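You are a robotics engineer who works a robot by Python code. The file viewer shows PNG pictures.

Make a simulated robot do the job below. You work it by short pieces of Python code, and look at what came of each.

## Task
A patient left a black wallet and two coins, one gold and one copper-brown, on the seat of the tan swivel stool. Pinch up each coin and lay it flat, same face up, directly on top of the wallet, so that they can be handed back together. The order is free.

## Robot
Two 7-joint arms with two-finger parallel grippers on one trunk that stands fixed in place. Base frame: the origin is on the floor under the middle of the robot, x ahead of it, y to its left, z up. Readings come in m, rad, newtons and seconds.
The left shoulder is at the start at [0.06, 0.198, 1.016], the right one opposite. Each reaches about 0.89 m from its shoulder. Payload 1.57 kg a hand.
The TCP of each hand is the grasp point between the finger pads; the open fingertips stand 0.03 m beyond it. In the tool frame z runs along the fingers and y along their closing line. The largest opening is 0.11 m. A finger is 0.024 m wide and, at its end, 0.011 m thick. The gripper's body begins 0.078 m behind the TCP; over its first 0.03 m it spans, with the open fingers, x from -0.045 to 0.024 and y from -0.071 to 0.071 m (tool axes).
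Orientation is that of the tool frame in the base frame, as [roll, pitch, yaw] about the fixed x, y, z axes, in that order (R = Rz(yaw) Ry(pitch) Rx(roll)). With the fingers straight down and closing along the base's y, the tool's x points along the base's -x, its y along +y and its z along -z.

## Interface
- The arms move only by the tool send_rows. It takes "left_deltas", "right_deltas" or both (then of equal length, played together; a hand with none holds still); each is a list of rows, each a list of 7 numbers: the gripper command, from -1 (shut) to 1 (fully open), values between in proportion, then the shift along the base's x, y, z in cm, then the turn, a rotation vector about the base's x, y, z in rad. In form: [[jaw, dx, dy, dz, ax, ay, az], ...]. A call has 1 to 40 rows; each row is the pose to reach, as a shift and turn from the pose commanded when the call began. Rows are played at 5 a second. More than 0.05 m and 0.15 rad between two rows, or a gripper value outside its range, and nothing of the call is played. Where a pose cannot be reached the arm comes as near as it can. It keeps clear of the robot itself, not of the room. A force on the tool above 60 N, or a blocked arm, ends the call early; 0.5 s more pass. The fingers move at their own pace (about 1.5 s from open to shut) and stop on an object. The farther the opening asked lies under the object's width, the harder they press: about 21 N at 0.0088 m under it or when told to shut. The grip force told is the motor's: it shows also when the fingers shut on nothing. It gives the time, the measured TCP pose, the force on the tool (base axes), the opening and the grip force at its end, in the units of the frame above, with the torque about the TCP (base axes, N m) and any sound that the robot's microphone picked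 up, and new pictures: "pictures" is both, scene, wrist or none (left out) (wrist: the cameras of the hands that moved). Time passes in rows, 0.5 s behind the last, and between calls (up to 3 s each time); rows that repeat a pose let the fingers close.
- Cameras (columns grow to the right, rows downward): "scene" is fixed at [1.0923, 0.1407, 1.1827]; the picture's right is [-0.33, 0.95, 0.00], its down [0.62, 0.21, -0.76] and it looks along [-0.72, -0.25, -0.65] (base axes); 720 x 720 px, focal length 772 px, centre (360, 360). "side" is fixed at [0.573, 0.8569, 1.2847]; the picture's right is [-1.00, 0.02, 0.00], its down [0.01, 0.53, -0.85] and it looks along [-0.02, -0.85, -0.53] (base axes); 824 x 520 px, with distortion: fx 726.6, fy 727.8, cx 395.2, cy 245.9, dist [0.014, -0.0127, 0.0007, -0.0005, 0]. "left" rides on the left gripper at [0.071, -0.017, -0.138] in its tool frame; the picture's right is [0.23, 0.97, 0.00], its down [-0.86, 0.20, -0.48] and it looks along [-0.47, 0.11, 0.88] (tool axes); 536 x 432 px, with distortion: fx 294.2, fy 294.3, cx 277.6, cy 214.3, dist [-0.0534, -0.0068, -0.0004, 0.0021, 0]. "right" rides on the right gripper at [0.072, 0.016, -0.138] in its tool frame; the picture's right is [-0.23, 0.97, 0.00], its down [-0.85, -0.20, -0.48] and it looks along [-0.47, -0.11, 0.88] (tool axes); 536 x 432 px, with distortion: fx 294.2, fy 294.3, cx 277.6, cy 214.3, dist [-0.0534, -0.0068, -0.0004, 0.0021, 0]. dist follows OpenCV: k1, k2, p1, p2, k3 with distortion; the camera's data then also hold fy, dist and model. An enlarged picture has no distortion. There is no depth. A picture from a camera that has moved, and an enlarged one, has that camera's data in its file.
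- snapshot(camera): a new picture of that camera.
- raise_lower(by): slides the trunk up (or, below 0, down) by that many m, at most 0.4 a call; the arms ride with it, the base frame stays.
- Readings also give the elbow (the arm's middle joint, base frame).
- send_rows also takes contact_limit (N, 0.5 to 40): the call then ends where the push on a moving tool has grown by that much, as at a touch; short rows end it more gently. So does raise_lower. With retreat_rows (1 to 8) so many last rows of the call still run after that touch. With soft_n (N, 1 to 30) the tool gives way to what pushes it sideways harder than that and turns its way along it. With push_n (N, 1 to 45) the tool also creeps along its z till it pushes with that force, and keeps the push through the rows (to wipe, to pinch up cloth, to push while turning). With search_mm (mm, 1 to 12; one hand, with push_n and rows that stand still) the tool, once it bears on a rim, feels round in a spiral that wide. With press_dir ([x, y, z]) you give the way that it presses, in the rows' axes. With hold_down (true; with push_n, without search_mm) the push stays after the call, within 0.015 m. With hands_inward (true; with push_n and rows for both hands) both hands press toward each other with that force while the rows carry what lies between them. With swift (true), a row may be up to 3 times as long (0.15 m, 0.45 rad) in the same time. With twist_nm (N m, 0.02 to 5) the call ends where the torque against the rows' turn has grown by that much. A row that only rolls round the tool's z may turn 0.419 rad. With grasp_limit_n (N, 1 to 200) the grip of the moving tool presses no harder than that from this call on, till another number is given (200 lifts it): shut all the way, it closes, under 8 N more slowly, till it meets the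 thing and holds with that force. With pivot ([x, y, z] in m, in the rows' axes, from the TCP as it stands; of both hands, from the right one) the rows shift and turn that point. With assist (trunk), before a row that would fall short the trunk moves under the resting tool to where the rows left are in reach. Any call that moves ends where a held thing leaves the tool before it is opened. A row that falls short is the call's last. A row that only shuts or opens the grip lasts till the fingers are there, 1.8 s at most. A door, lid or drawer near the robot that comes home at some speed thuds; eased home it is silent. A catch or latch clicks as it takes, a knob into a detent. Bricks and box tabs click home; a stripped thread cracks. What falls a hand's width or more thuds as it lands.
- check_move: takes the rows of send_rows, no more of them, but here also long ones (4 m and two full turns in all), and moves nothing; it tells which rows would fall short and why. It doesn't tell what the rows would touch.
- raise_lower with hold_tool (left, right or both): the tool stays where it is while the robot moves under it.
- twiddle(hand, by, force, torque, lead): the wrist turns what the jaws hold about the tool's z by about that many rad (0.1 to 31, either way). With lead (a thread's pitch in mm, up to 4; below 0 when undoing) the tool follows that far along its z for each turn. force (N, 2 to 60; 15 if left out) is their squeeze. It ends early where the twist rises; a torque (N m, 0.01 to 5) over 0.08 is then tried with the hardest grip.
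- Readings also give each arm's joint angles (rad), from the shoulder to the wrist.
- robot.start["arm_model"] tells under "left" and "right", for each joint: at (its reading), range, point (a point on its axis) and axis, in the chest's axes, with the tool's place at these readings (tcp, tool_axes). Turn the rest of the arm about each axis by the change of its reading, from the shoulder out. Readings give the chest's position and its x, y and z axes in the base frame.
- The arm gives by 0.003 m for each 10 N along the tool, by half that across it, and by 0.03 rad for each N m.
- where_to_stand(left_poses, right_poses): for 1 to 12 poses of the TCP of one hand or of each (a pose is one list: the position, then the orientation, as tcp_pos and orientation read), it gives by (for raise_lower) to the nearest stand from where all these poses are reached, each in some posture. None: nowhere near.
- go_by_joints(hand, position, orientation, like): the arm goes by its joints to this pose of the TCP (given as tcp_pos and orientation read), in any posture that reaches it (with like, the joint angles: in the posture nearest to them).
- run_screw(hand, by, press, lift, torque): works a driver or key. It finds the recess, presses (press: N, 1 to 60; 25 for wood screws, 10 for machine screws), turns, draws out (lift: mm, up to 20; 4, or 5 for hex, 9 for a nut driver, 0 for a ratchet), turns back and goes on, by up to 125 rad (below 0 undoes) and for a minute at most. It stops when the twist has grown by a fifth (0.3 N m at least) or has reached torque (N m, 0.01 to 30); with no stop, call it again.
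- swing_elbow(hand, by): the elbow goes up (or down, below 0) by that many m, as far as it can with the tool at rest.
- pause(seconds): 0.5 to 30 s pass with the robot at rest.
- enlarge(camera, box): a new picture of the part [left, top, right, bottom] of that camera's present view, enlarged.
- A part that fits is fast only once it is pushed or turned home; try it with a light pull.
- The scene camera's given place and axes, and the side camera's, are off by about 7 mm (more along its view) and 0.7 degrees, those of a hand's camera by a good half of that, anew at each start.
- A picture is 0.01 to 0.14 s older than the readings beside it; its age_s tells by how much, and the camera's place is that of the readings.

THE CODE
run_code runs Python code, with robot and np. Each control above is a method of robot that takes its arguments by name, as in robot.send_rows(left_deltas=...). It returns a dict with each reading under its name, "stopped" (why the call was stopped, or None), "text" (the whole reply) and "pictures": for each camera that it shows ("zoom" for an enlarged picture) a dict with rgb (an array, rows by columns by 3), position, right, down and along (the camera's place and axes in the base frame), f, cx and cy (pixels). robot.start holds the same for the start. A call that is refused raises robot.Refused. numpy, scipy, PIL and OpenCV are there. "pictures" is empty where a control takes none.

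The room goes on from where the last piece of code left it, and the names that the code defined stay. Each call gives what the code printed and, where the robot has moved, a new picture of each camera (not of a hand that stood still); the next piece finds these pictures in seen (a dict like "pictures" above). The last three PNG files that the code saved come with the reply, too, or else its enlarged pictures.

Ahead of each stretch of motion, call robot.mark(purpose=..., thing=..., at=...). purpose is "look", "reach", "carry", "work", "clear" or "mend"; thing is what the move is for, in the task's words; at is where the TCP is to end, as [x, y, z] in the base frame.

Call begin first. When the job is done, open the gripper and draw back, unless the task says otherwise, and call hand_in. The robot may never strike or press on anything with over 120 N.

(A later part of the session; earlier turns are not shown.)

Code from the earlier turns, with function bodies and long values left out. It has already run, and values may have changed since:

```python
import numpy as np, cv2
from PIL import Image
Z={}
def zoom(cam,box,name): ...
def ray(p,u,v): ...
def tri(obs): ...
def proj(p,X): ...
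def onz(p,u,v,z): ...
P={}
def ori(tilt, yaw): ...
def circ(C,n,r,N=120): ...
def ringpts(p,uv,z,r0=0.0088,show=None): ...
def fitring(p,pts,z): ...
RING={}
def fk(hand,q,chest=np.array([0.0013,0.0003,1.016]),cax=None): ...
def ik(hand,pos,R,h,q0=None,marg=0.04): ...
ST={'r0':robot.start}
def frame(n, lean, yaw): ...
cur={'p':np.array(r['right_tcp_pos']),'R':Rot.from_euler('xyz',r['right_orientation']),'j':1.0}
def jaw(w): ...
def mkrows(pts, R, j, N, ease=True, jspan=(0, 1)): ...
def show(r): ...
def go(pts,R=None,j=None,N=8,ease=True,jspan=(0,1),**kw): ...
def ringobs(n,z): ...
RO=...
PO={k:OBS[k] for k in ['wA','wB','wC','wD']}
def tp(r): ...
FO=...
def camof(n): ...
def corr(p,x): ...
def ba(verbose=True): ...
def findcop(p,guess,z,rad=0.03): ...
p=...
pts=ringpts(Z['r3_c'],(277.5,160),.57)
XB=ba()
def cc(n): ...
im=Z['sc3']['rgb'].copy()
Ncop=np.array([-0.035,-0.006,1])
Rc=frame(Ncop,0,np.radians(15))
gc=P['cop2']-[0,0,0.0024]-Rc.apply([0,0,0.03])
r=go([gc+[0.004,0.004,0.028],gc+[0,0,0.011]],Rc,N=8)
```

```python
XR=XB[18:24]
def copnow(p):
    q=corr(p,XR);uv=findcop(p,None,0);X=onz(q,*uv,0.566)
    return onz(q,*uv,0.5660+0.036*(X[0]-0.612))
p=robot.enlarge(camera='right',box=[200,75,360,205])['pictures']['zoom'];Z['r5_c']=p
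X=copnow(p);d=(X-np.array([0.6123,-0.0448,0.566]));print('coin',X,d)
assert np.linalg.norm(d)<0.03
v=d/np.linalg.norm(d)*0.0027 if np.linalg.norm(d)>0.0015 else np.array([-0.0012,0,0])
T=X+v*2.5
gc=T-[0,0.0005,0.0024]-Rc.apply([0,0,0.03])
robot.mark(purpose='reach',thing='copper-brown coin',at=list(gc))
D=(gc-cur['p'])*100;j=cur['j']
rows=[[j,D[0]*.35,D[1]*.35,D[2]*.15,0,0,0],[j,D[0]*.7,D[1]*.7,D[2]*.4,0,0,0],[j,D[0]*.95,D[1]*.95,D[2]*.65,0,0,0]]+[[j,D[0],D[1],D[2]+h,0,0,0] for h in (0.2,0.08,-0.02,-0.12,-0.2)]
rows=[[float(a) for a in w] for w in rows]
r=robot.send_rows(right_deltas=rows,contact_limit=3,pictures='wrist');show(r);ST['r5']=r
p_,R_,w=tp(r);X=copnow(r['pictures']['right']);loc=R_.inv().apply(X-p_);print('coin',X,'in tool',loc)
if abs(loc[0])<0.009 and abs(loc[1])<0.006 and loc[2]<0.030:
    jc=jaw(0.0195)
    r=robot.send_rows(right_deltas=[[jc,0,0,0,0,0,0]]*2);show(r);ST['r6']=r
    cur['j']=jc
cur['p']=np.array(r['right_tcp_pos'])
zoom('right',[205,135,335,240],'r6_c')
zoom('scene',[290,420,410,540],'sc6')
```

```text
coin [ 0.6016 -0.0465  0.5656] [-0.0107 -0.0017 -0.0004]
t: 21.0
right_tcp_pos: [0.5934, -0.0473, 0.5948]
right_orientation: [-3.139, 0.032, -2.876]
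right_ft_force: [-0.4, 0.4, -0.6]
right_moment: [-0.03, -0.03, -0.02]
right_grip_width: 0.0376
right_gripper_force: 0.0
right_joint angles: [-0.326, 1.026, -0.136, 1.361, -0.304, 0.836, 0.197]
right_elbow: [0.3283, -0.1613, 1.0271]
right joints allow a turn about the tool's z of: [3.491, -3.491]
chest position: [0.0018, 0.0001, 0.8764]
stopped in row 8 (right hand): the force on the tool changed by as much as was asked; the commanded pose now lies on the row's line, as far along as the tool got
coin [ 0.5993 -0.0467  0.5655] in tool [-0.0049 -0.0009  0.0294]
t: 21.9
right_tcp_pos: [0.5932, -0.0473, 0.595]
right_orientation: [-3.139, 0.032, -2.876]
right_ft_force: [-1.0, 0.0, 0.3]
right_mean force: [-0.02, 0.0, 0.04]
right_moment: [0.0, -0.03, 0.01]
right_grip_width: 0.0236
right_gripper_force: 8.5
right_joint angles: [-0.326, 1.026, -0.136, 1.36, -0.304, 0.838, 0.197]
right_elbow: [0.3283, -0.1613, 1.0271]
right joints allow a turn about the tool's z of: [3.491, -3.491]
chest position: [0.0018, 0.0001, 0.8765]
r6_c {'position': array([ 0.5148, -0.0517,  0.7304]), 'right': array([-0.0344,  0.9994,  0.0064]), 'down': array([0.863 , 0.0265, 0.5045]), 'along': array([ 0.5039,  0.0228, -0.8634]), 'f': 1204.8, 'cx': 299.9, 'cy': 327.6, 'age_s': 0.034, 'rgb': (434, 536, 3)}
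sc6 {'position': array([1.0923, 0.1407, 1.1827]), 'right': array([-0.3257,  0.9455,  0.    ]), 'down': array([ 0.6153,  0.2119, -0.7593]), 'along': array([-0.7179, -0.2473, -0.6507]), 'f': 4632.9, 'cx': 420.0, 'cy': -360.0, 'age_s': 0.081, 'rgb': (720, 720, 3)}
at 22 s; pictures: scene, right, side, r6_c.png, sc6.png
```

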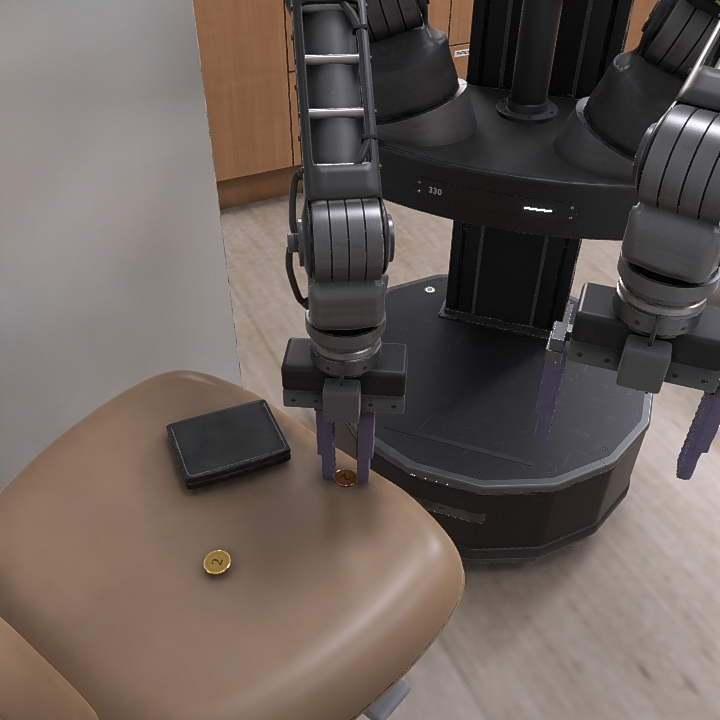

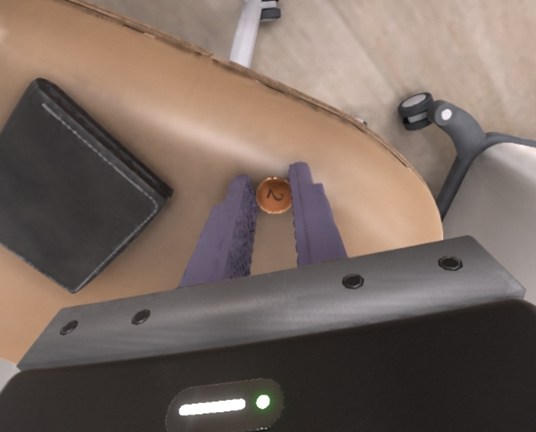

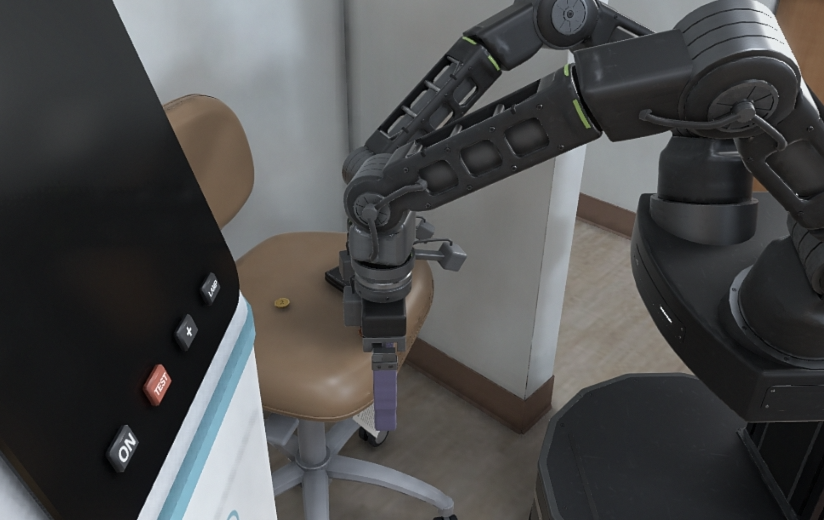

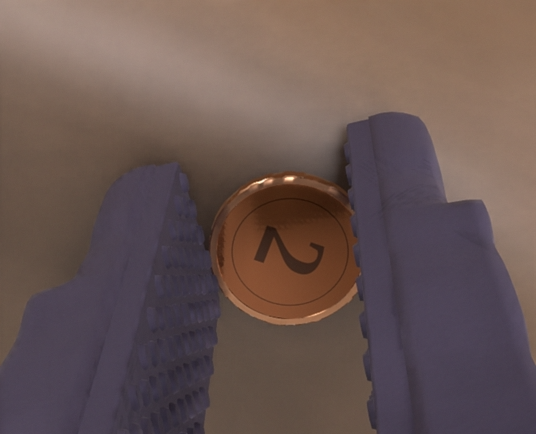

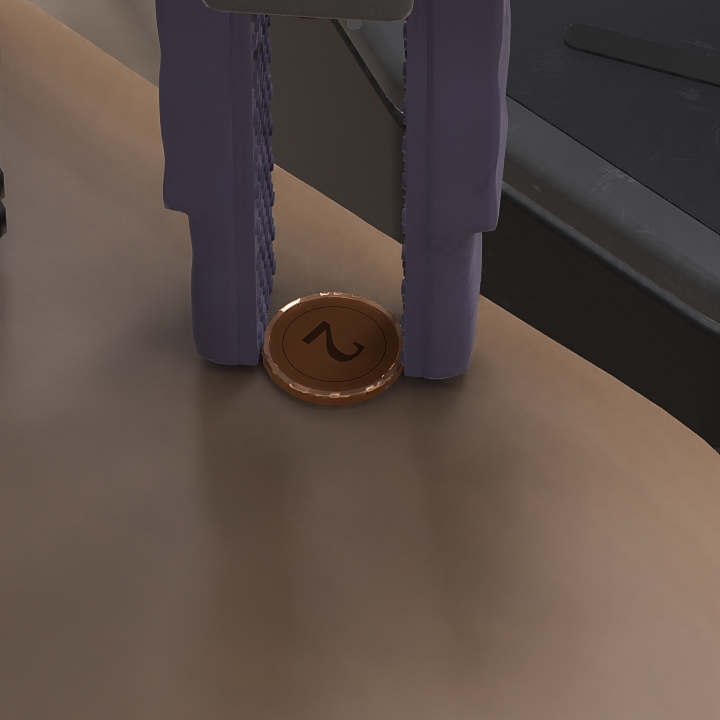

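```python
for n,uv in [('r6_c',(290,252)),('sc6',(334,344))]:
    RING[n]=ringpts(Z[n],uv,.569);print(n,fitring(Z[n],RING[n],.569))
RO['cop6']=[(n,)+ringobs(n,.569) for n in ['r6_c','sc6']];P['cop6']=np.array([.599,-.047,.566])
FO+=[('r6_c','r6',1,-1,177,163),('r6_c','r6',1,1,347,124),('sc6','r6',-1,-1,258,365),('sc6','r6',-1,1,405,376),
('r4_c','r4',1,-1,131,257),('r4_c','r4',1,1,394.5,196.5),('sc4','r4',-1,-1,225,372),('sc4','r4',-1,1,464,390)]
XB=ba()
p_,R_,w=tp(ST['r6']);print('coin top in tool',R_.inv().apply(P['cop6']-p_))
zoom('right',[0,70,190,300],'r6_wal')
zoom('right',[25,85,175,215],'r6_walA')
zoom('right',[30,190,175,300],'r6_walB')
```

```text
r6_c (array([ 0.596 , -0.0494, -0.0566,  0.0051,  0.0087]), np.float64(0.008654383685412137))
sc6 (array([ 0.5968, -0.0458, -0.0609,  0.0105,  0.0089]), np.float64(0.020712677373055967))
[[ 0.0028  0.007   0.0113 -0.     -0.0072 -0.0129]
 [-0.0003  0.0013 -0.0049 -0.0005  0.0006  0.0014]
 [ 0.0002  0.0003 -0.0027 -0.0017 -0.0024  0.0006]
 [ 0.004   0.0006  0.0043 -0.0008 -0.0008  0.0016]] [11.8327  0.8475 29.9054  8.7763  8.7815] rms 1.1671880177967582 max 5.388484936865764
cop [0.6726 0.0087 0.5682] [0.4083 0.4487 0.797 ]
cop2 [ 0.6213 -0.0471  0.5663] [0.4785 0.4861 0.9251]
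cop6 [ 0.5998 -0.0456  0.5639] [0.4459 0.4078 0.7743]
gold [ 0.7401 -0.1188  0.5708] [0.3931 0.4627 0.766 ]
wA [ 0.5446 -0.163   0.5809] [0.3824 0.3949 0.7259]
wB [ 0.6151 -0.2366  0.5829] [0.5113 0.5143 0.8565]
wC [ 0.5995 -0.1131  0.5831] [0.4671 0.4452 0.7892]
wD [ 0.6674 -0.1849  0.5845] [0.5291 0.9973 1.1277]
coin top in tool [-0.0058 -0.0001  0.0313]
r6_wal {'position': array([ 0.5148, -0.0517,  0.7304]), 'right': array([-0.0344,  0.9994,  0.0064]), 'down': array([0.863 , 0.0265, 0.5045]), 'along': array([ 0.5039,  0.0228, -0.8634]), 'f': 508.5, 'cx': 560.4, 'cy': 273.5, 'age_s': 0.034, 'rgb': (434, 536, 3)}
r6_walA {'position': array([ 0.5148, -0.0517,  0.7304]), 'right': array([-0.0344,  0.9994,  0.0064]), 'down': array([0.863 , 0.0265, 0.5045]), 'along': array([ 0.5039,  0.0228, -0.8634]), 'f': 914.6, 'cx': 851.7, 'cy': 431.1, 'age_s': 0.034, 'rgb': (434, 536, 3)}
r6_walB {'position': array([ 0.5148, -0.0517,  0.7304]), 'right': array([-0.0344,  0.9994,  0.0064]), 'down': array([0.863 , 0.0265, 0.5045]), 'along': array([ 0.5039,  0.0228, -0.8634]), 'f': 987.7, 'cx': 883.6, 'cy': 106.9, 'age_s': 0.034, 'rgb': (434, 536, 3)}
at 22 s; pictures: r6_wal.png, r6_walA.png, r6_walB.png
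```

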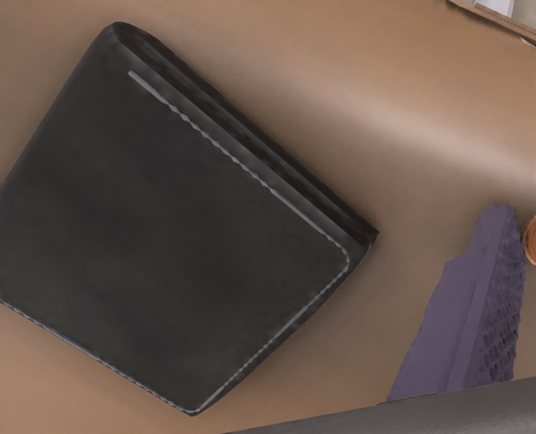

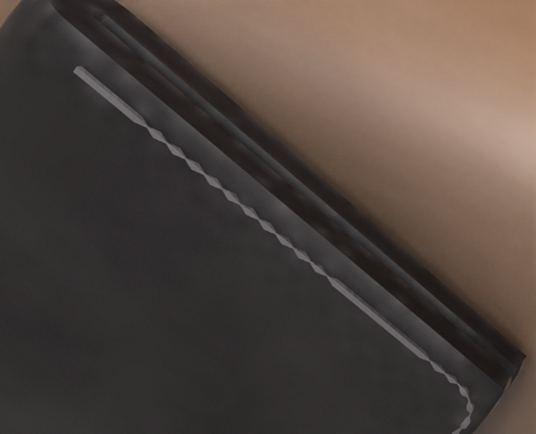

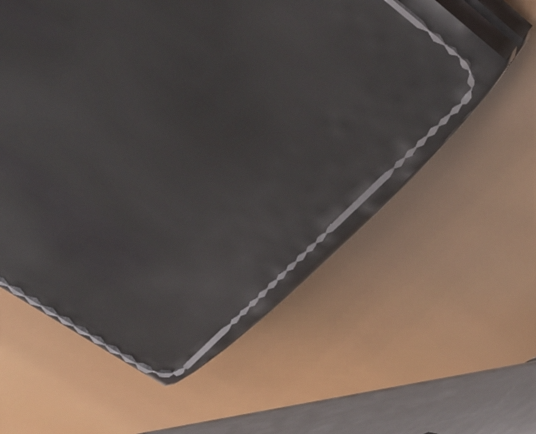

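```python
zoom('right',[232,155,312,220],'r6_z')
a=Z['sc6']['rgb'][270:430,220:440];Image.fromarray(cv2.resize(a,None,fx=5,fy=5,interpolation=cv2.INTER_CUBIC)).save('a.png')
r=robot.snapshot(camera='left');pl=r['pictures']['left'];u,v=proj(pl,P['cop6']);print(u,v)
if 0<u<536 and 0<v<432: zoom('left',[max(0,int(u)-30),int(v)-30,max(0,int(u)-30)+70,int(v)+30],'l6')
```

```text
r6_z {'position': array([ 0.5148, -0.0517,  0.7304]), 'right': array([-0.0344,  0.9994,  0.0064]), 'down': array([0.863 , 0.0265, 0.5045]), 'along': array([ 0.5039,  0.0228, -0.8634]), 'f': 1956.4, 'cx': 305.8, 'cy': 395.9, 'age_s': 0.034, 'rgb': (434, 536, 3)}
20.446719555293782 119.88991190362768
l6 {'position': array([0.5001, 0.1788, 0.8325]), 'right': array([-0.2286,  0.9735, -0.0004]), 'down': array([0.8552, 0.2011, 0.4778]), 'along': array([ 0.4652,  0.1089, -0.8784]), 'f': 1795.3, 'cx': 1853.5, 'cy': 839.7, 'age_s': 0.026, 'rgb': (434, 536, 3)}
at 22 s; pictures: r6_z.png, a.png, l6.png
```

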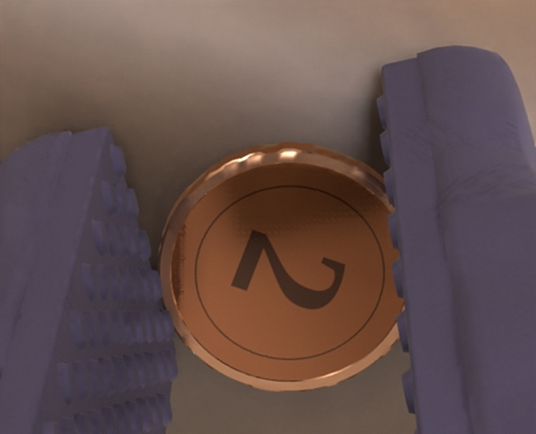

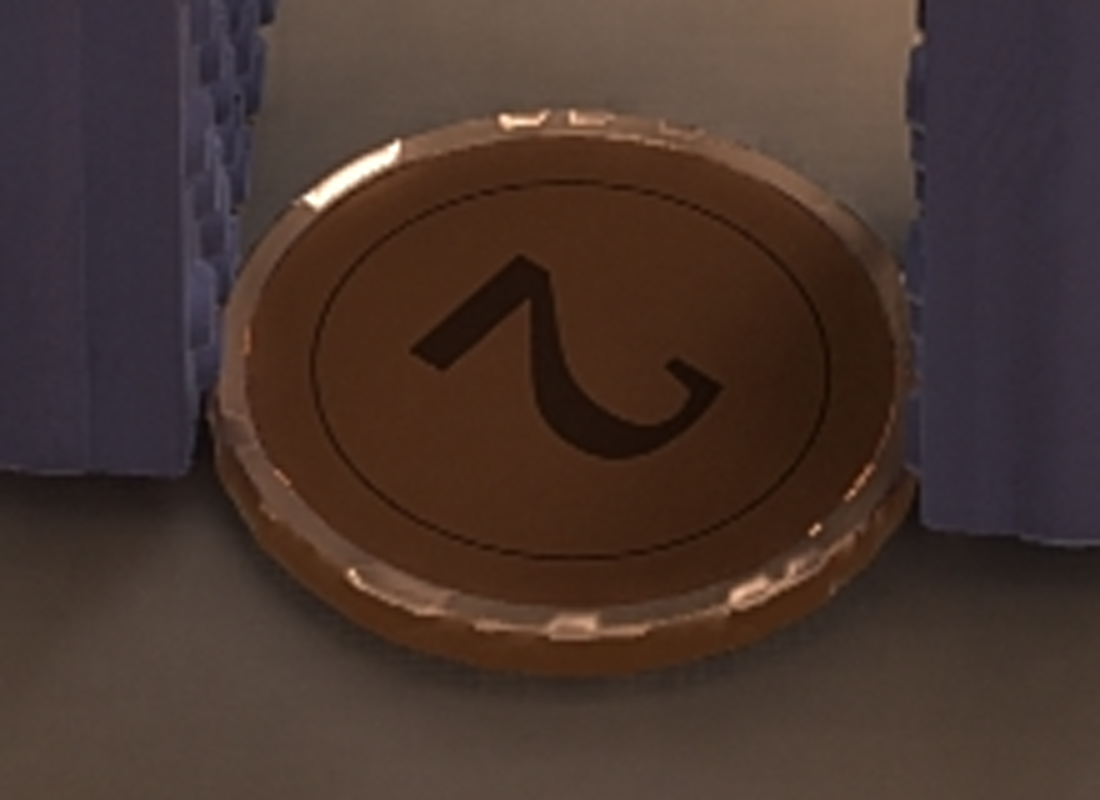

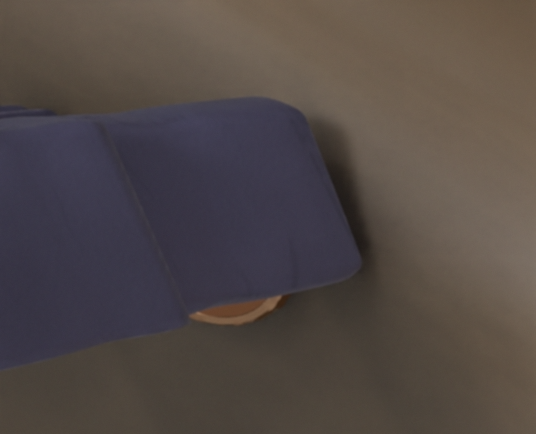

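```python
robot.mark(purpose='mend',thing='copper-brown coin',at=list(cur['p']-[0,0,0.002]))
jo=jaw(0.029);jc=jaw(0.019)
r=robot.send_rows(right_deltas=[[jo,0,0,0,0,0,0]]*4+[[jc,0,0,0,0,0,0]]*2,push_n=2.5);show(r);ST['r7']=r
cur['j']=jc;cur['p']=np.array(r['right_tcp_pos'])
zoom('right',[205,135,335,240],'r7_c')
zoom('scene',[290,420,410,540],'sc7')
```

```text
t: 24.1
right_tcp_pos: [0.5934, -0.0483, 0.5941]
right_orientation: [-3.138, 0.033, -2.878]
right_ft_force: [1.6, -1.9, 2.6]
right_mean force: [0.66, -0.7, 1.96]
right_moment: [-0.12, -0.07, -0.03]
right_grip_width: 0.0234
right_gripper_force: 10.6
right_joint angles: [-0.326, 1.026, -0.138, 1.36, -0.304, 0.836, 0.197]
right_elbow: [0.328, -0.1625, 1.0285]
right joints allow a turn about the tool's z of: [3.491, -3.491]
chest position: [0.0018, -0.0001, 0.8765]
r7_c {'position': array([ 0.5157, -0.0527,  0.7299]), 'right': array([-0.0334,  0.9995,  0.005 ]), 'down': array([0.8621, 0.0263, 0.5061]), 'along': array([ 0.5057,  0.0212, -0.8625]), 'f': 1204.8, 'cx': 299.9, 'cy': 327.6, 'age_s': 0.027, 'rgb': (434, 536, 3)}
sc7 {'position': array([1.0923, 0.1407, 1.1827]), 'right': array([-0.3257,  0.9455,  0.    ]), 'down': array([ 0.6153,  0.2119, -0.7593]), 'along': array([-0.7179, -0.2473, -0.6507]), 'f': 4632.9, 'cx': 420.0, 'cy': -360.0, 'age_s': 0.074, 'rgb': (720, 720, 3)}
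at 24 s; pictures: scene, side, r7_c.png, sc7.png
```

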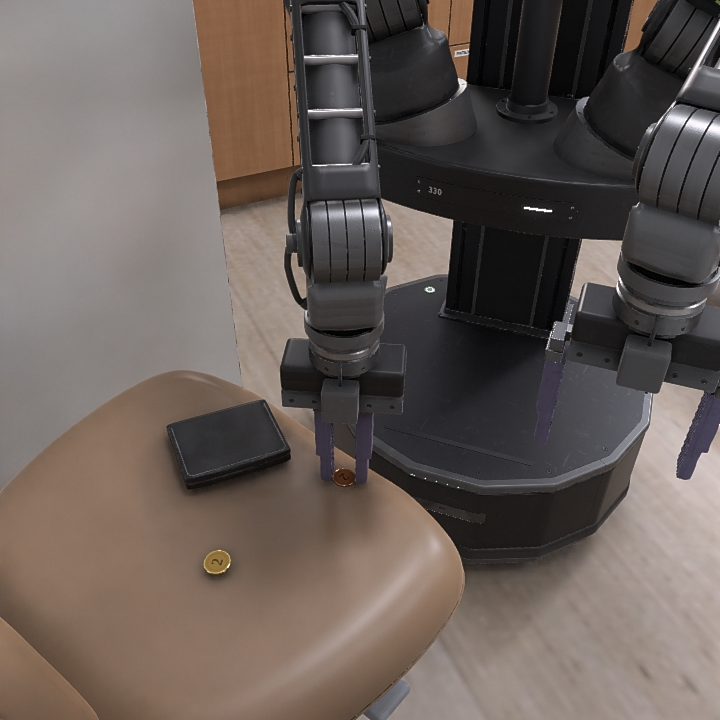

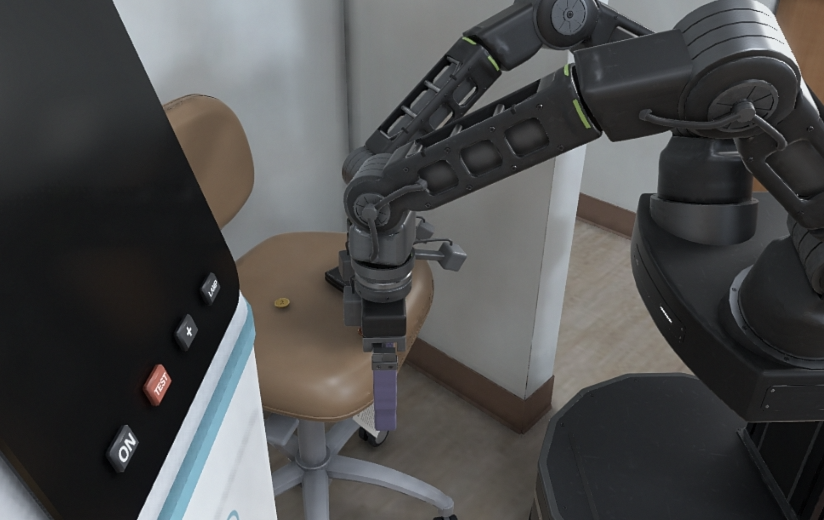

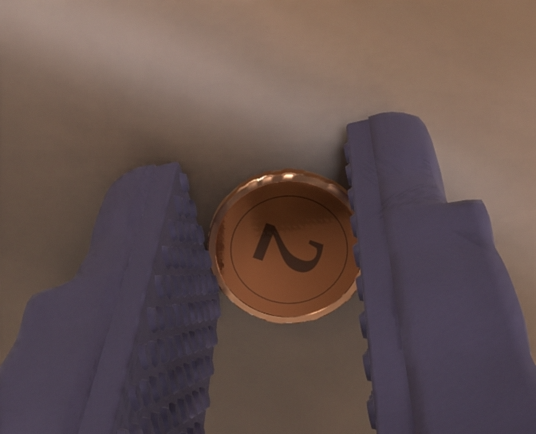

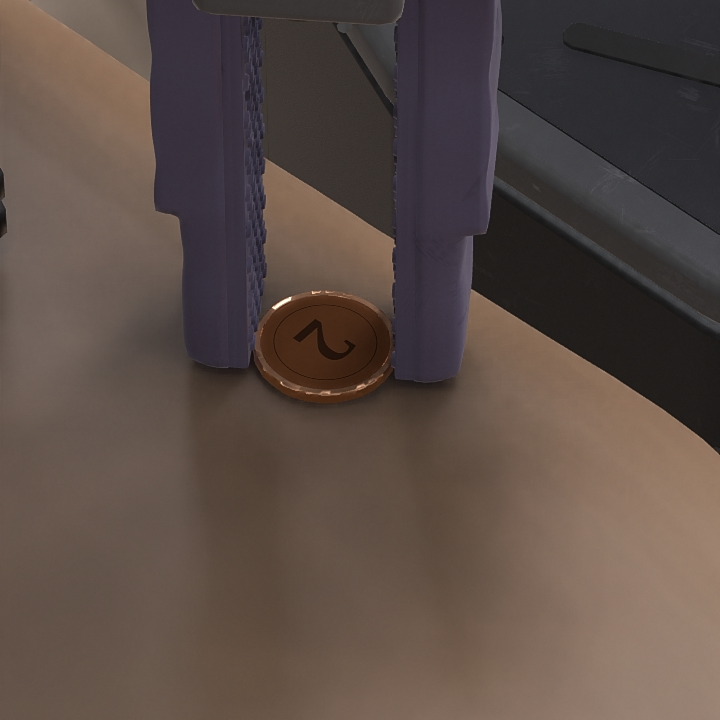

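```python
Rp=frame([-0.012,-0.014,1],0,np.radians(15))
Tc=np.array([0.594,-0.162,0.5845])
pc=Tc-Rp.apply([-0.0055,0,0.031])
robot.mark(purpose='carry',thing='copper-brown coin',at=list(pc))
r=go([cur['p']+[0,0,0.055],pc+[0,0,0.04],pc+[0,0,0.007]],Rp,N=13);ST['r8']=r
zoom('right',[205,135,335,240],'r8_c')
zoom('scene',[150,370,310,530],'sc8')
```

```text
t: 27.2
right_tcp_pos: [0.5868, -0.1637, 0.62]
right_orientation: [3.133, 0.016, -2.879]
right_ft_force: [-0.7, 0.0, -0.1]
right_moment: [0.01, 0.01, 0.0]
right_grip_width: 0.0234
right_gripper_force: 10.0
right_joint angles: [-0.155, 0.843, -0.15, 1.484, -0.304, 0.846, -0.003]
right_elbow: [0.3127, -0.2296, 1.0562]
right joints allow a turn about the tool's z of: [3.84, -3.316]
chest position: [0.0018, -0.0002, 0.8765]
r8_c {'position': array([ 0.5126, -0.1686,  0.7593]), 'right': array([-0.0328,  0.9994,  0.0105]), 'down': array([0.8703, 0.0234, 0.492 ]), 'along': array([ 0.4914,  0.0252, -0.8705]), 'f': 1204.8, 'cx': 299.9, 'cy': 327.6, 'age_s': 0.025, 'rgb': (434, 536, 3)}
sc8 {'position': array([1.0923, 0.1407, 1.1827]), 'right': array([-0.3257,  0.9455,  0.    ]), 'down': array([ 0.6153,  0.2119, -0.7593]), 'along': array([-0.7179, -0.2473, -0.6507]), 'f': 3474.7, 'cx': 945.0, 'cy': -45.0, 'age_s': 0.104, 'rgb': (720, 720, 3)}
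at 27 s; pictures: scene, right, side, r8_c.png, sc8.png
```

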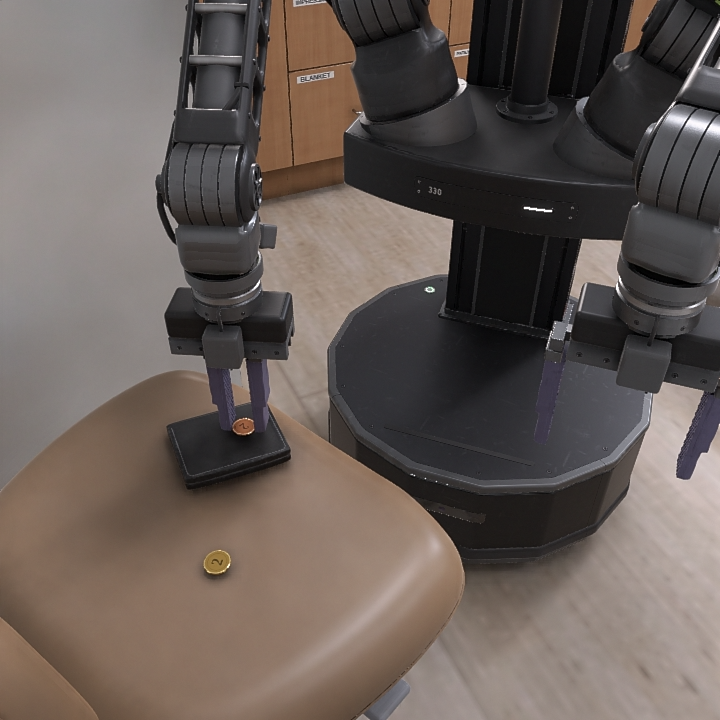

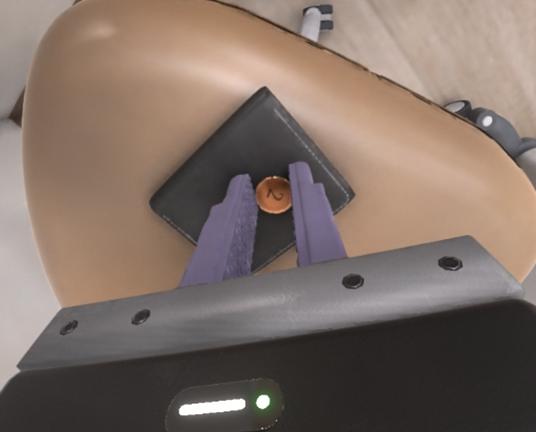

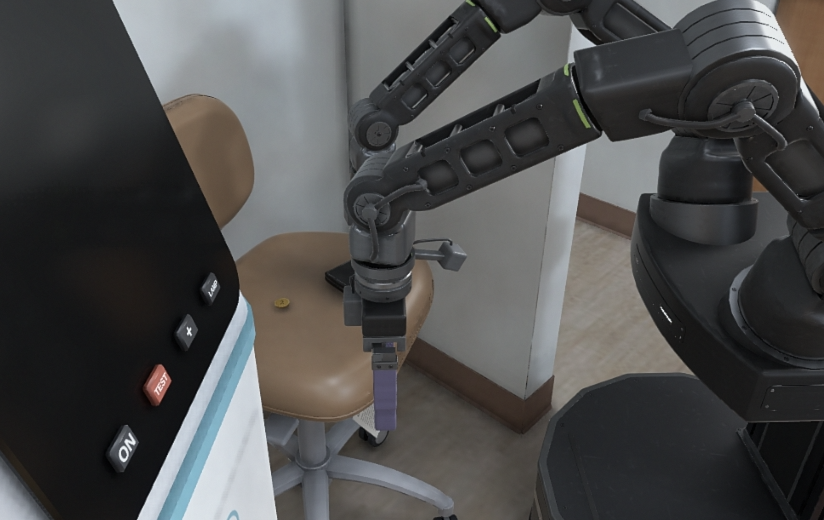

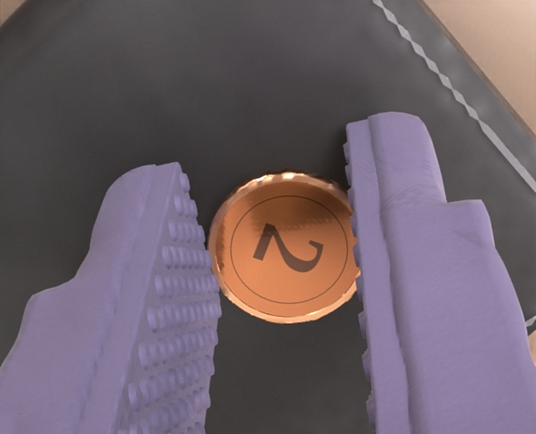

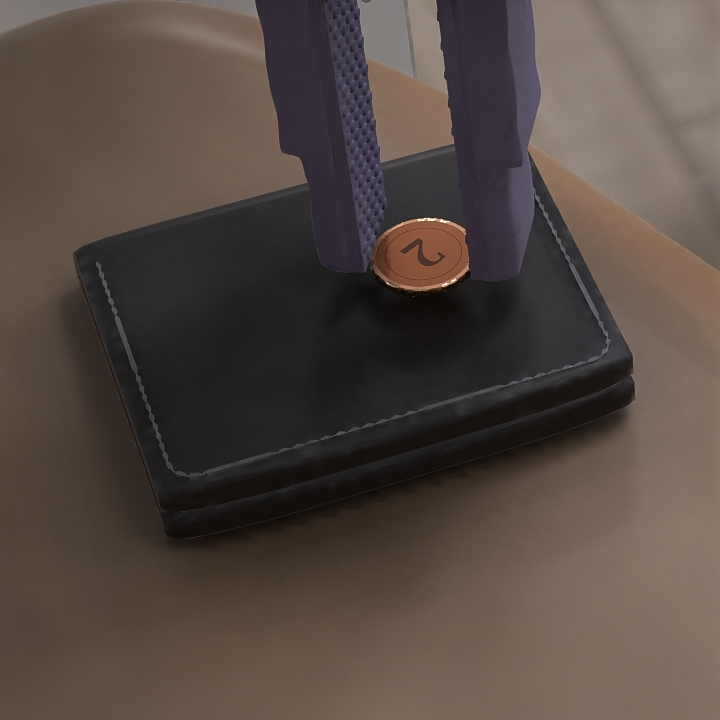

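```python
cur['p']=np.array(r['right_tcp_pos'])
r=go([cur['p']+[0.001,0,-0.009]],N=9,ease=False,contact_limit=2);ST['r9']=r
zoom('scene',[150,370,310,530],'sc9')
```

```text
t: 29.3
right_tcp_pos: [0.5892, -0.162, 0.6119]
right_orientation: [3.133, 0.018, -2.879]
right_ft_force: [-1.1, 0.5, 2.6]
right_moment: [-0.03, -0.04, -0.05]
right_grip_width: 0.0234
right_gripper_force: 10.2
right_joint angles: [-0.15, 0.862, -0.15, 1.475, -0.305, 0.834, -0.005]
right_elbow: [0.3152, -0.227, 1.053]
right joints allow a turn about the tool's z of: [3.665, -3.316]
chest position: [0.0017, -0.0002, 0.8765]
sc9 {'position': array([1.0923, 0.1407, 1.1827]), 'right': array([-0.3257,  0.9455,  0.    ]), 'down': array([ 0.6153,  0.2119, -0.7593]), 'along': array([-0.7179, -0.2473, -0.6507]), 'f': 3474.7, 'cx': 945.0, 'cy': -45.0, 'age_s': 0.114, 'rgb': (720, 720, 3)}
at 29 s; pictures: scene, right, side, sc9.png
```

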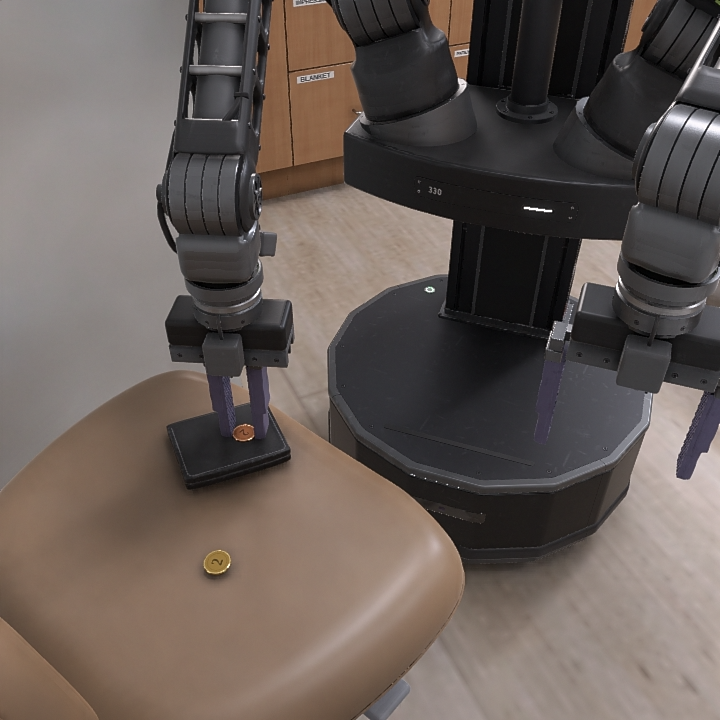

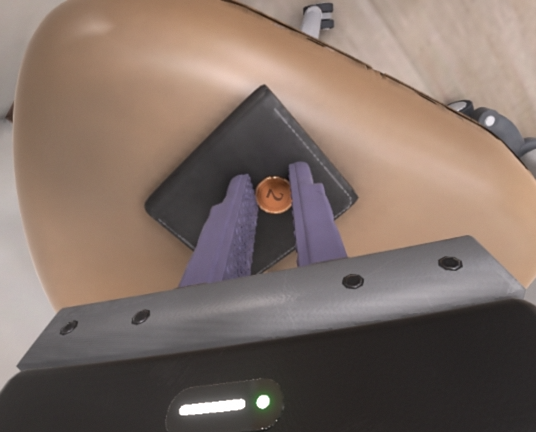

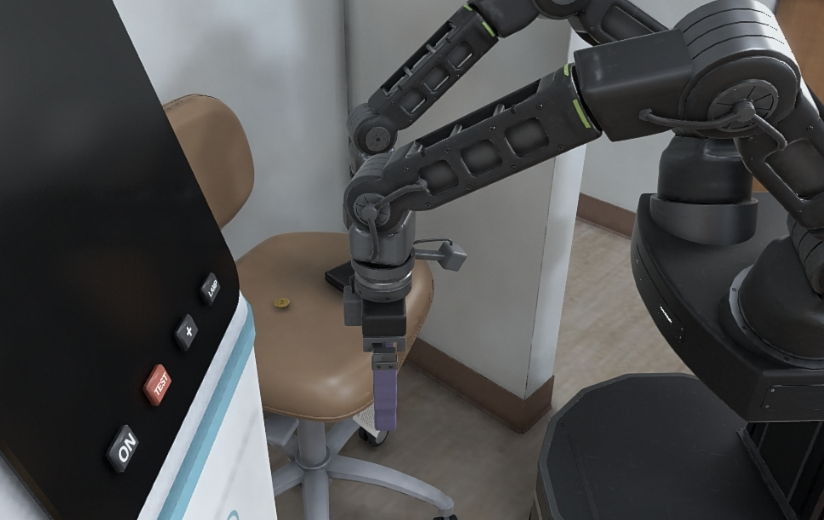

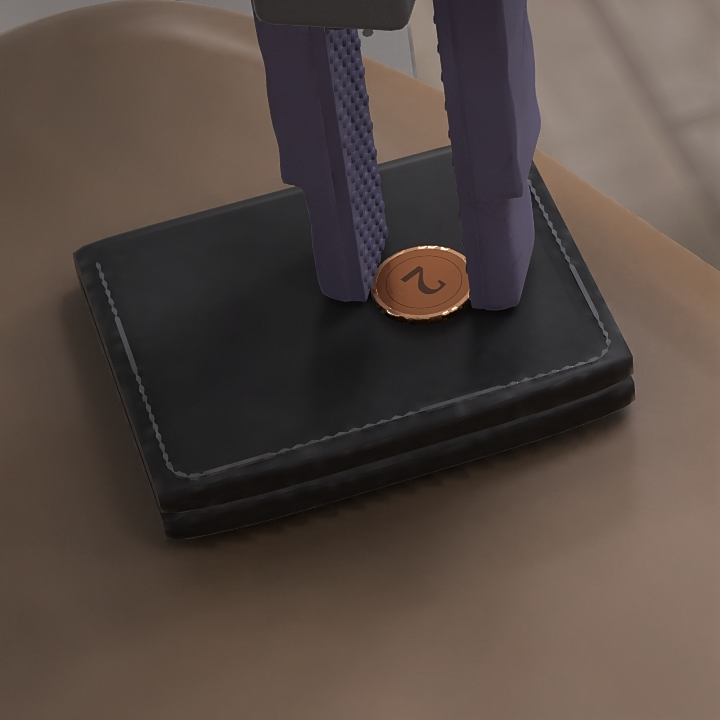

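```python
Ngold=np.array([0.043,-0.008,1])
Rg=frame(Ngold,np.radians(13.5),np.radians(7))
gg=P['gold']-[0,0,0.0023-0.0005]-Rg.apply([0.0095,0,0.03])
print(gg,Rg.apply([0,0,1]))
robot.mark(purpose='clear',thing='copper-brown coin',at=list(cur['p']))
jo=jaw(0.036)
r=robot.send_rows(right_deltas=[[jo,0,0,0,0,0,0]]);print(r['right_grip_width']);cur['j']=jo
robot.mark(purpose='reach',thing='gold coin',at=list(gg))
r=go([cur['p']+[0,0,0.045],gg+[0,0,0.05],gg+[0,0,0.009]],Rg,N=15);ST['r10']=r
zoom('scene',[150,370,310,530],'sc10_w')
zoom('right',[205,115,335,220],'r10_g')
zoom('scene',[157,490,277,610],'sc10')
zoom('side',[240,265,330,325],'sd10')
```

```text
[ 0.7436 -0.1187  0.6002] [ 0.1897  0.0363 -0.9812]
0.0362
t: 33.6
right_tcp_pos: [0.7447, -0.1177, 0.6079]
right_orientation: [3.13, 0.19, -3.02]
right_ft_force: [-0.4, -0.1, 0.2]
right_moment: [-0.02, -0.02, 0.03]
right_grip_width: 0.0363
right_gripper_force: 0.1
right_joint angles: [-0.119, 1.408, -0.119, 0.466, -0.236, 1.119, 0.038]
right_elbow: [0.3645, -0.1764, 0.9001]
right joints allow a turn about the tool's z of: [2.967, -3.142]
chest position: [0.0021, 0.0, 0.8765]
sc10_w {'position': array([1.0923, 0.1407, 1.1827]), 'right': array([-0.3257,  0.9455,  0.    ]), 'down': array([ 0.6153,  0.2119, -0.7593]), 'along': array([-0.7179, -0.2473, -0.6507]), 'f': 3474.7, 'cx': 945.0, 'cy': -45.0, 'age_s': 0.084, 'rgb': (720, 720, 3)}
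r10_g {'position': array([ 0.649 , -0.1156,  0.7333]), 'right': array([0.1013, 0.9933, 0.0558]), 'down': array([ 0.77  , -0.1138,  0.6277]), 'along': array([ 0.6299, -0.0205, -0.7764]), 'f': 1202.1, 'cx': 300.0, 'cy': 410.1, 'age_s': 0.038, 'rgb': (434, 536, 3)}
sc10 {'position': array([1.0923, 0.1407, 1.1827]), 'right': array([-0.3257,  0.9455,  0.    ]), 'down': array([ 0.6153,  0.2119, -0.7593]), 'along': array([-0.7179, -0.2473, -0.6507]), 'f': 4632.9, 'cx': 1218.0, 'cy': -780.0, 'age_s': 0.084, 'rgb': (720, 720, 3)}
sd10 {'position': array([0.573 , 0.8569, 1.2847]), 'right': array([-0.9998,  0.0213,  0.    ]), 'down': array([ 0.0112,  0.5267, -0.85  ]), 'along': array([-0.0181, -0.8498, -0.5268]), 'f': 6272.9, 'cx': 1362.4, 'cy': -164.3, 'age_s': 0.109, 'rgb': (517, 824, 3)}
at 34 s; pictures: scene, right, side, r10_g.png, sc10.png, sd10.png
```

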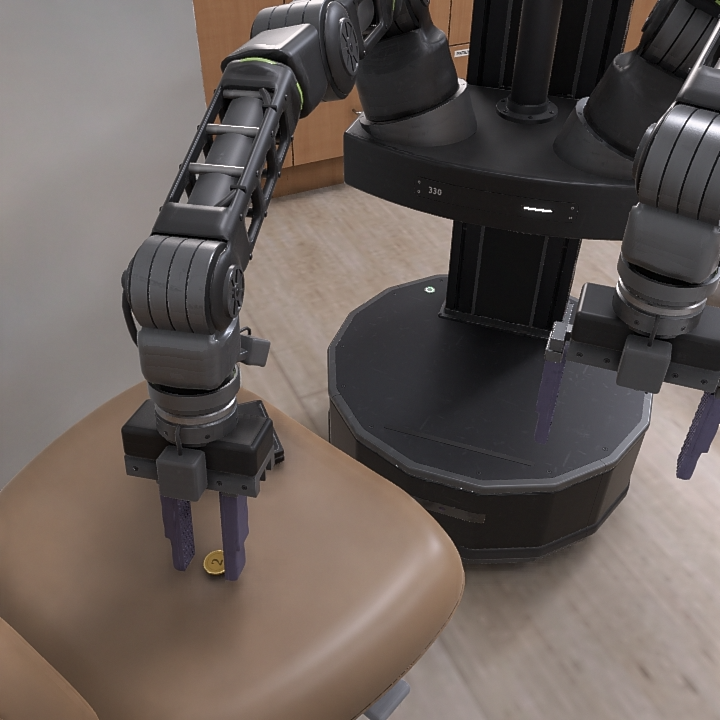

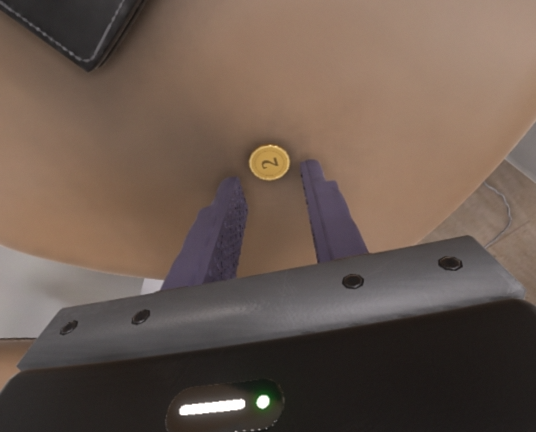

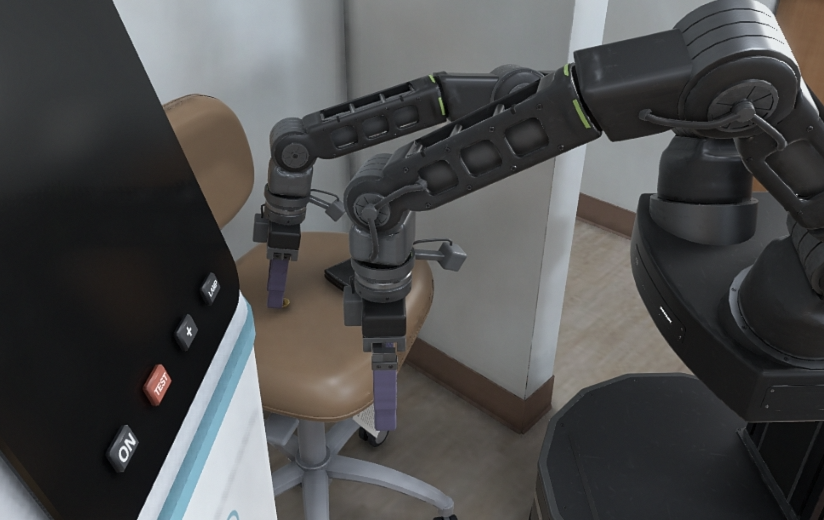

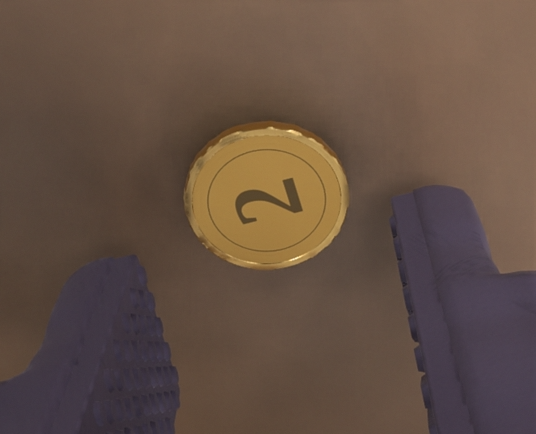

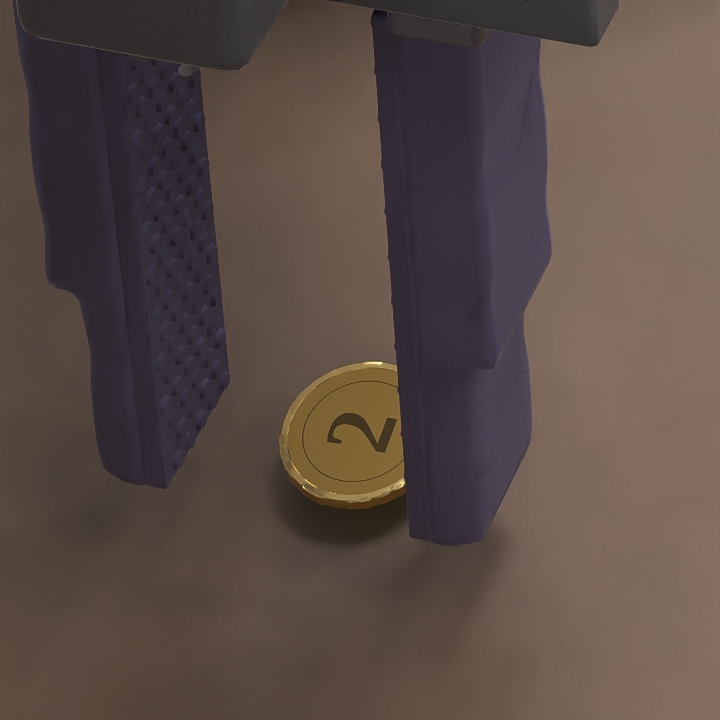

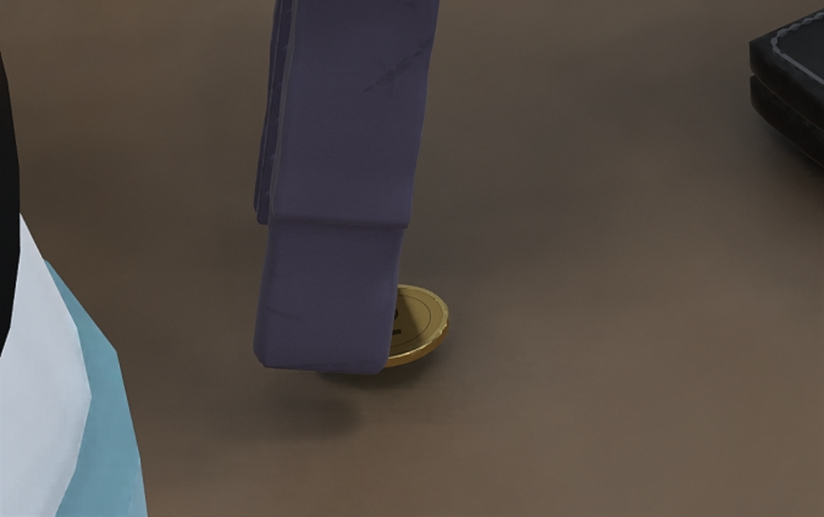

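```python
RING['r10_g']=ringpts(Z['r10_g'],(266.5,200),.573);print(fitring(Z['r10_g'],RING['r10_g'],.573))
def local(st,views,a=0.0115):
    p_,R_,w=tp(ST[st]);obs=[]
    for n,uv,cs in views:
        q=cc(n);e=[proj(q,p_+R_.apply([sx*a,sy*(w/2+0.00085),0.0299]))-(u,v) for sx,sy,u,v in cs]
        print(n,np.round(e,1).tolist());obs.append((q,*(np.array(uv)+np.mean(e,0))))
    X,res=tri(obs);print('coin',X,'tool',R_.inv().apply(X-p_),res);return X
uv,ang=ringobs('r10_g',.573);o,d=ray(cc('r10_g'),*uv);print('by size',o+d*XB[27]/ang)
Xg=local('r10',[('r10_g',uv,[(1,-1,135,256),(1,1,391,197.5)]),('sc10',(361,430),[(-1,-1,164,488),(1,-1,229,384),(-1,1,410,537)])])
print(local('r7',[('r7_c',(289,249),[(1,-1,177,163),(1,1,347,124)]),('sc7',(325.5,342.5),[(-1,-1,249,368),(-1,1,395,379)])]))
```

```text
(array([ 0.7382, -0.1208,  0.0449, -0.0103,  0.0088]), np.float64(0.006110960686653131))
by size [ 0.7413 -0.117   0.5714]
r10_g [[-1.9, -21.8], [-3.8, -21.2]]
sc10 [[18.6, 2.0], [15.1, -1.6], [15.6, 1.0]]
coin [ 0.7385 -0.1168  0.5698] tool [0.0131 0.0012 0.0363] [array([ 0.1, -0.2,  0. ]), array([-0.1,  0.2, -0. ])]
r7_c [[0.8, -0.9], [0.3, -0.1]]
sc7 [[3.8, -7.6], [5.0, -8.4]]
coin [ 0.5994 -0.0468  0.5653] tool [-0.0052  0.      0.029 ] [array([-0.,  0., -0.]), array([ 0., -0.,  0.])]
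[ 0.5994 -0.0468  0.5653]
at 34 s; pictures: none, as the robot has not moved
```

```python
def camT(p): return np.c_[p['right'],p['down'],p['along']],p['position']
for st,n in [('r0','r0_fL'),('r2','r2_c'),('r4','r4_c'),('r6','r6_c'),('r7','r7_c'),('r8','r8_c'),('r10','r10_g')]:
    p_,R_,w=tp(ST[st]);A,o=camT(Z[n]);print(st,R_.inv().apply(o-p_),R_.inv().apply(A[:,2]))
zoom('right',[205,115,335,220],'r11_g')
zoom('scene',[157,490,277,610],'sc11')
print(np.abs(Z['sc11']['rgb'].astype(int)-Z['sc10']['rgb']).mean())
```

```text
r0 [ 0.0718  0.0151 -0.139 ] [-0.4646 -0.1062  0.8792]
r2 [ 0.0719  0.0143 -0.1393] [-0.4654 -0.1097  0.8783]
r4 [ 0.0726  0.0169 -0.1385] [-0.4649 -0.1078  0.8788]
r6 [ 0.0724  0.016  -0.1378] [-0.4643 -0.108   0.879 ]
r7 [ 0.0716  0.0155 -0.1383] [-0.465  -0.1081  0.8787]
r8 [ 0.0707  0.0157 -0.1403] [-0.4671 -0.1108  0.8772]
r10 [ 0.0694  0.0153 -0.1409] [-0.4649 -0.1069  0.8789]
r11_g {'position': array([ 0.649 , -0.1156,  0.7333]), 'right': array([0.1013, 0.9933, 0.0558]), 'down': array([ 0.77  , -0.1138,  0.6277]), 'along': array([ 0.6299, -0.0205, -0.7764]), 'f': 1202.1, 'cx': 300.0, 'cy': 410.1, 'age_s': 0.038, 'rgb': (434, 536, 3)}
sc11 {'position': array([1.0923, 0.1407, 1.1827]), 'right': array([-0.3257,  0.9455,  0.    ]), 'down': array([ 0.6153,  0.2119, -0.7593]), 'along': array([-0.7179, -0.2473, -0.6507]), 'f': 4632.9, 'cx': 1218.0, 'cy': -780.0, 'age_s': 0.084, 'rgb': (720, 720, 3)}
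0.8098328189300411
at 34 s; pictures: r11_g.png, sc11.png
```

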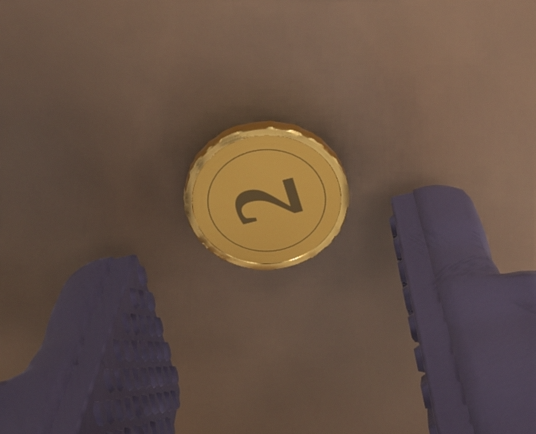

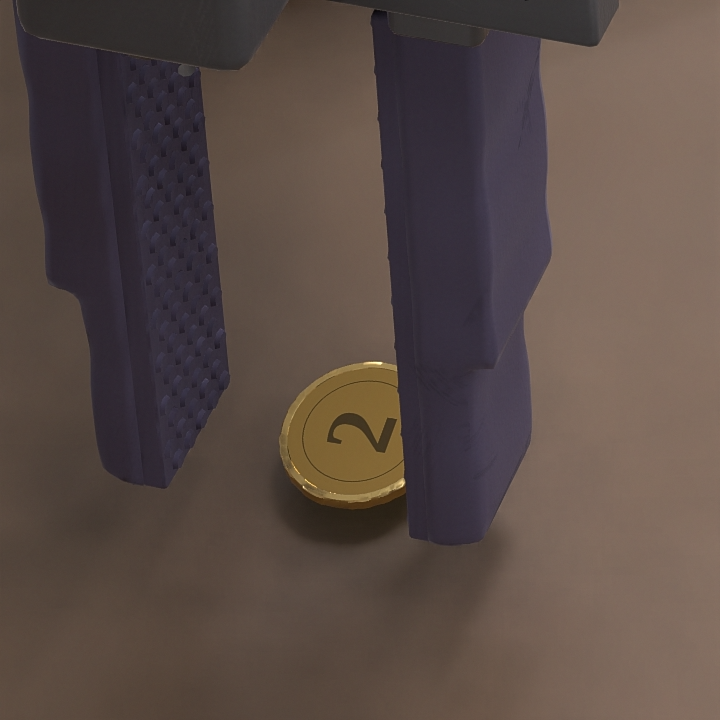

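```python
r=go([cur['p']+[-0.0027,0.001,-0.0075]],N=5,contact_limit=3);ST['r12']=r
zoom('right',[205,115,335,220],'r12_g')
zoom('scene',[157,490,277,610],'sc12')
zoom('side',[240,265,330,325],'sd12')
```

```text
t: 34.8
right_tcp_pos: [0.7428, -0.1184, 0.6017]
right_orientation: [3.13, 0.191, -3.02]
right_ft_force: [-0.7, 0.6, -1.0]
right_moment: [0.04, -0.06, 0.0]
right_grip_width: 0.0363
right_gripper_force: 0.0
right_joint angles: [-0.119, 1.398, -0.12, 0.508, -0.237, 1.087, 0.045]
right_elbow: [0.3663, -0.172, 0.9039]
right joints allow a turn about the tool's z of: [3.142, -3.142]
chest position: [0.0021, -0.0001, 0.8765]
r12_g {'position': array([ 0.6466, -0.1154,  0.7255]), 'right': array([0.1003, 0.9934, 0.0553]), 'down': array([ 0.7691, -0.1126,  0.6291]), 'along': array([ 0.6311, -0.0205, -0.7754]), 'f': 1202.1, 'cx': 300.0, 'cy': 410.1, 'age_s': 0.017, 'rgb': (434, 536, 3)}
sc12 {'position': array([1.0923, 0.1407, 1.1827]), 'right': array([-0.3257,  0.9455,  0.    ]), 'down': array([ 0.6153,  0.2119, -0.7593]), 'along': array([-0.7179, -0.2473, -0.6507]), 'f': 4632.9, 'cx': 1218.0, 'cy': -780.0, 'age_s': 0.063, 'rgb': (720, 720, 3)}
sd12 {'position': array([0.573 , 0.8569, 1.2847]), 'right': array([-0.9998,  0.0213,  0.    ]), 'down': array([ 0.0112,  0.5267, -0.85  ]), 'along': array([-0.0181, -0.8498, -0.5268]), 'f': 6272.9, 'cx': 1362.4, 'cy': -164.3, 'age_s': 0.088, 'rgb': (517, 824, 3)}
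at 35 s; pictures: scene, right, side, r12_g.png, sc12.png, sd12.png
```

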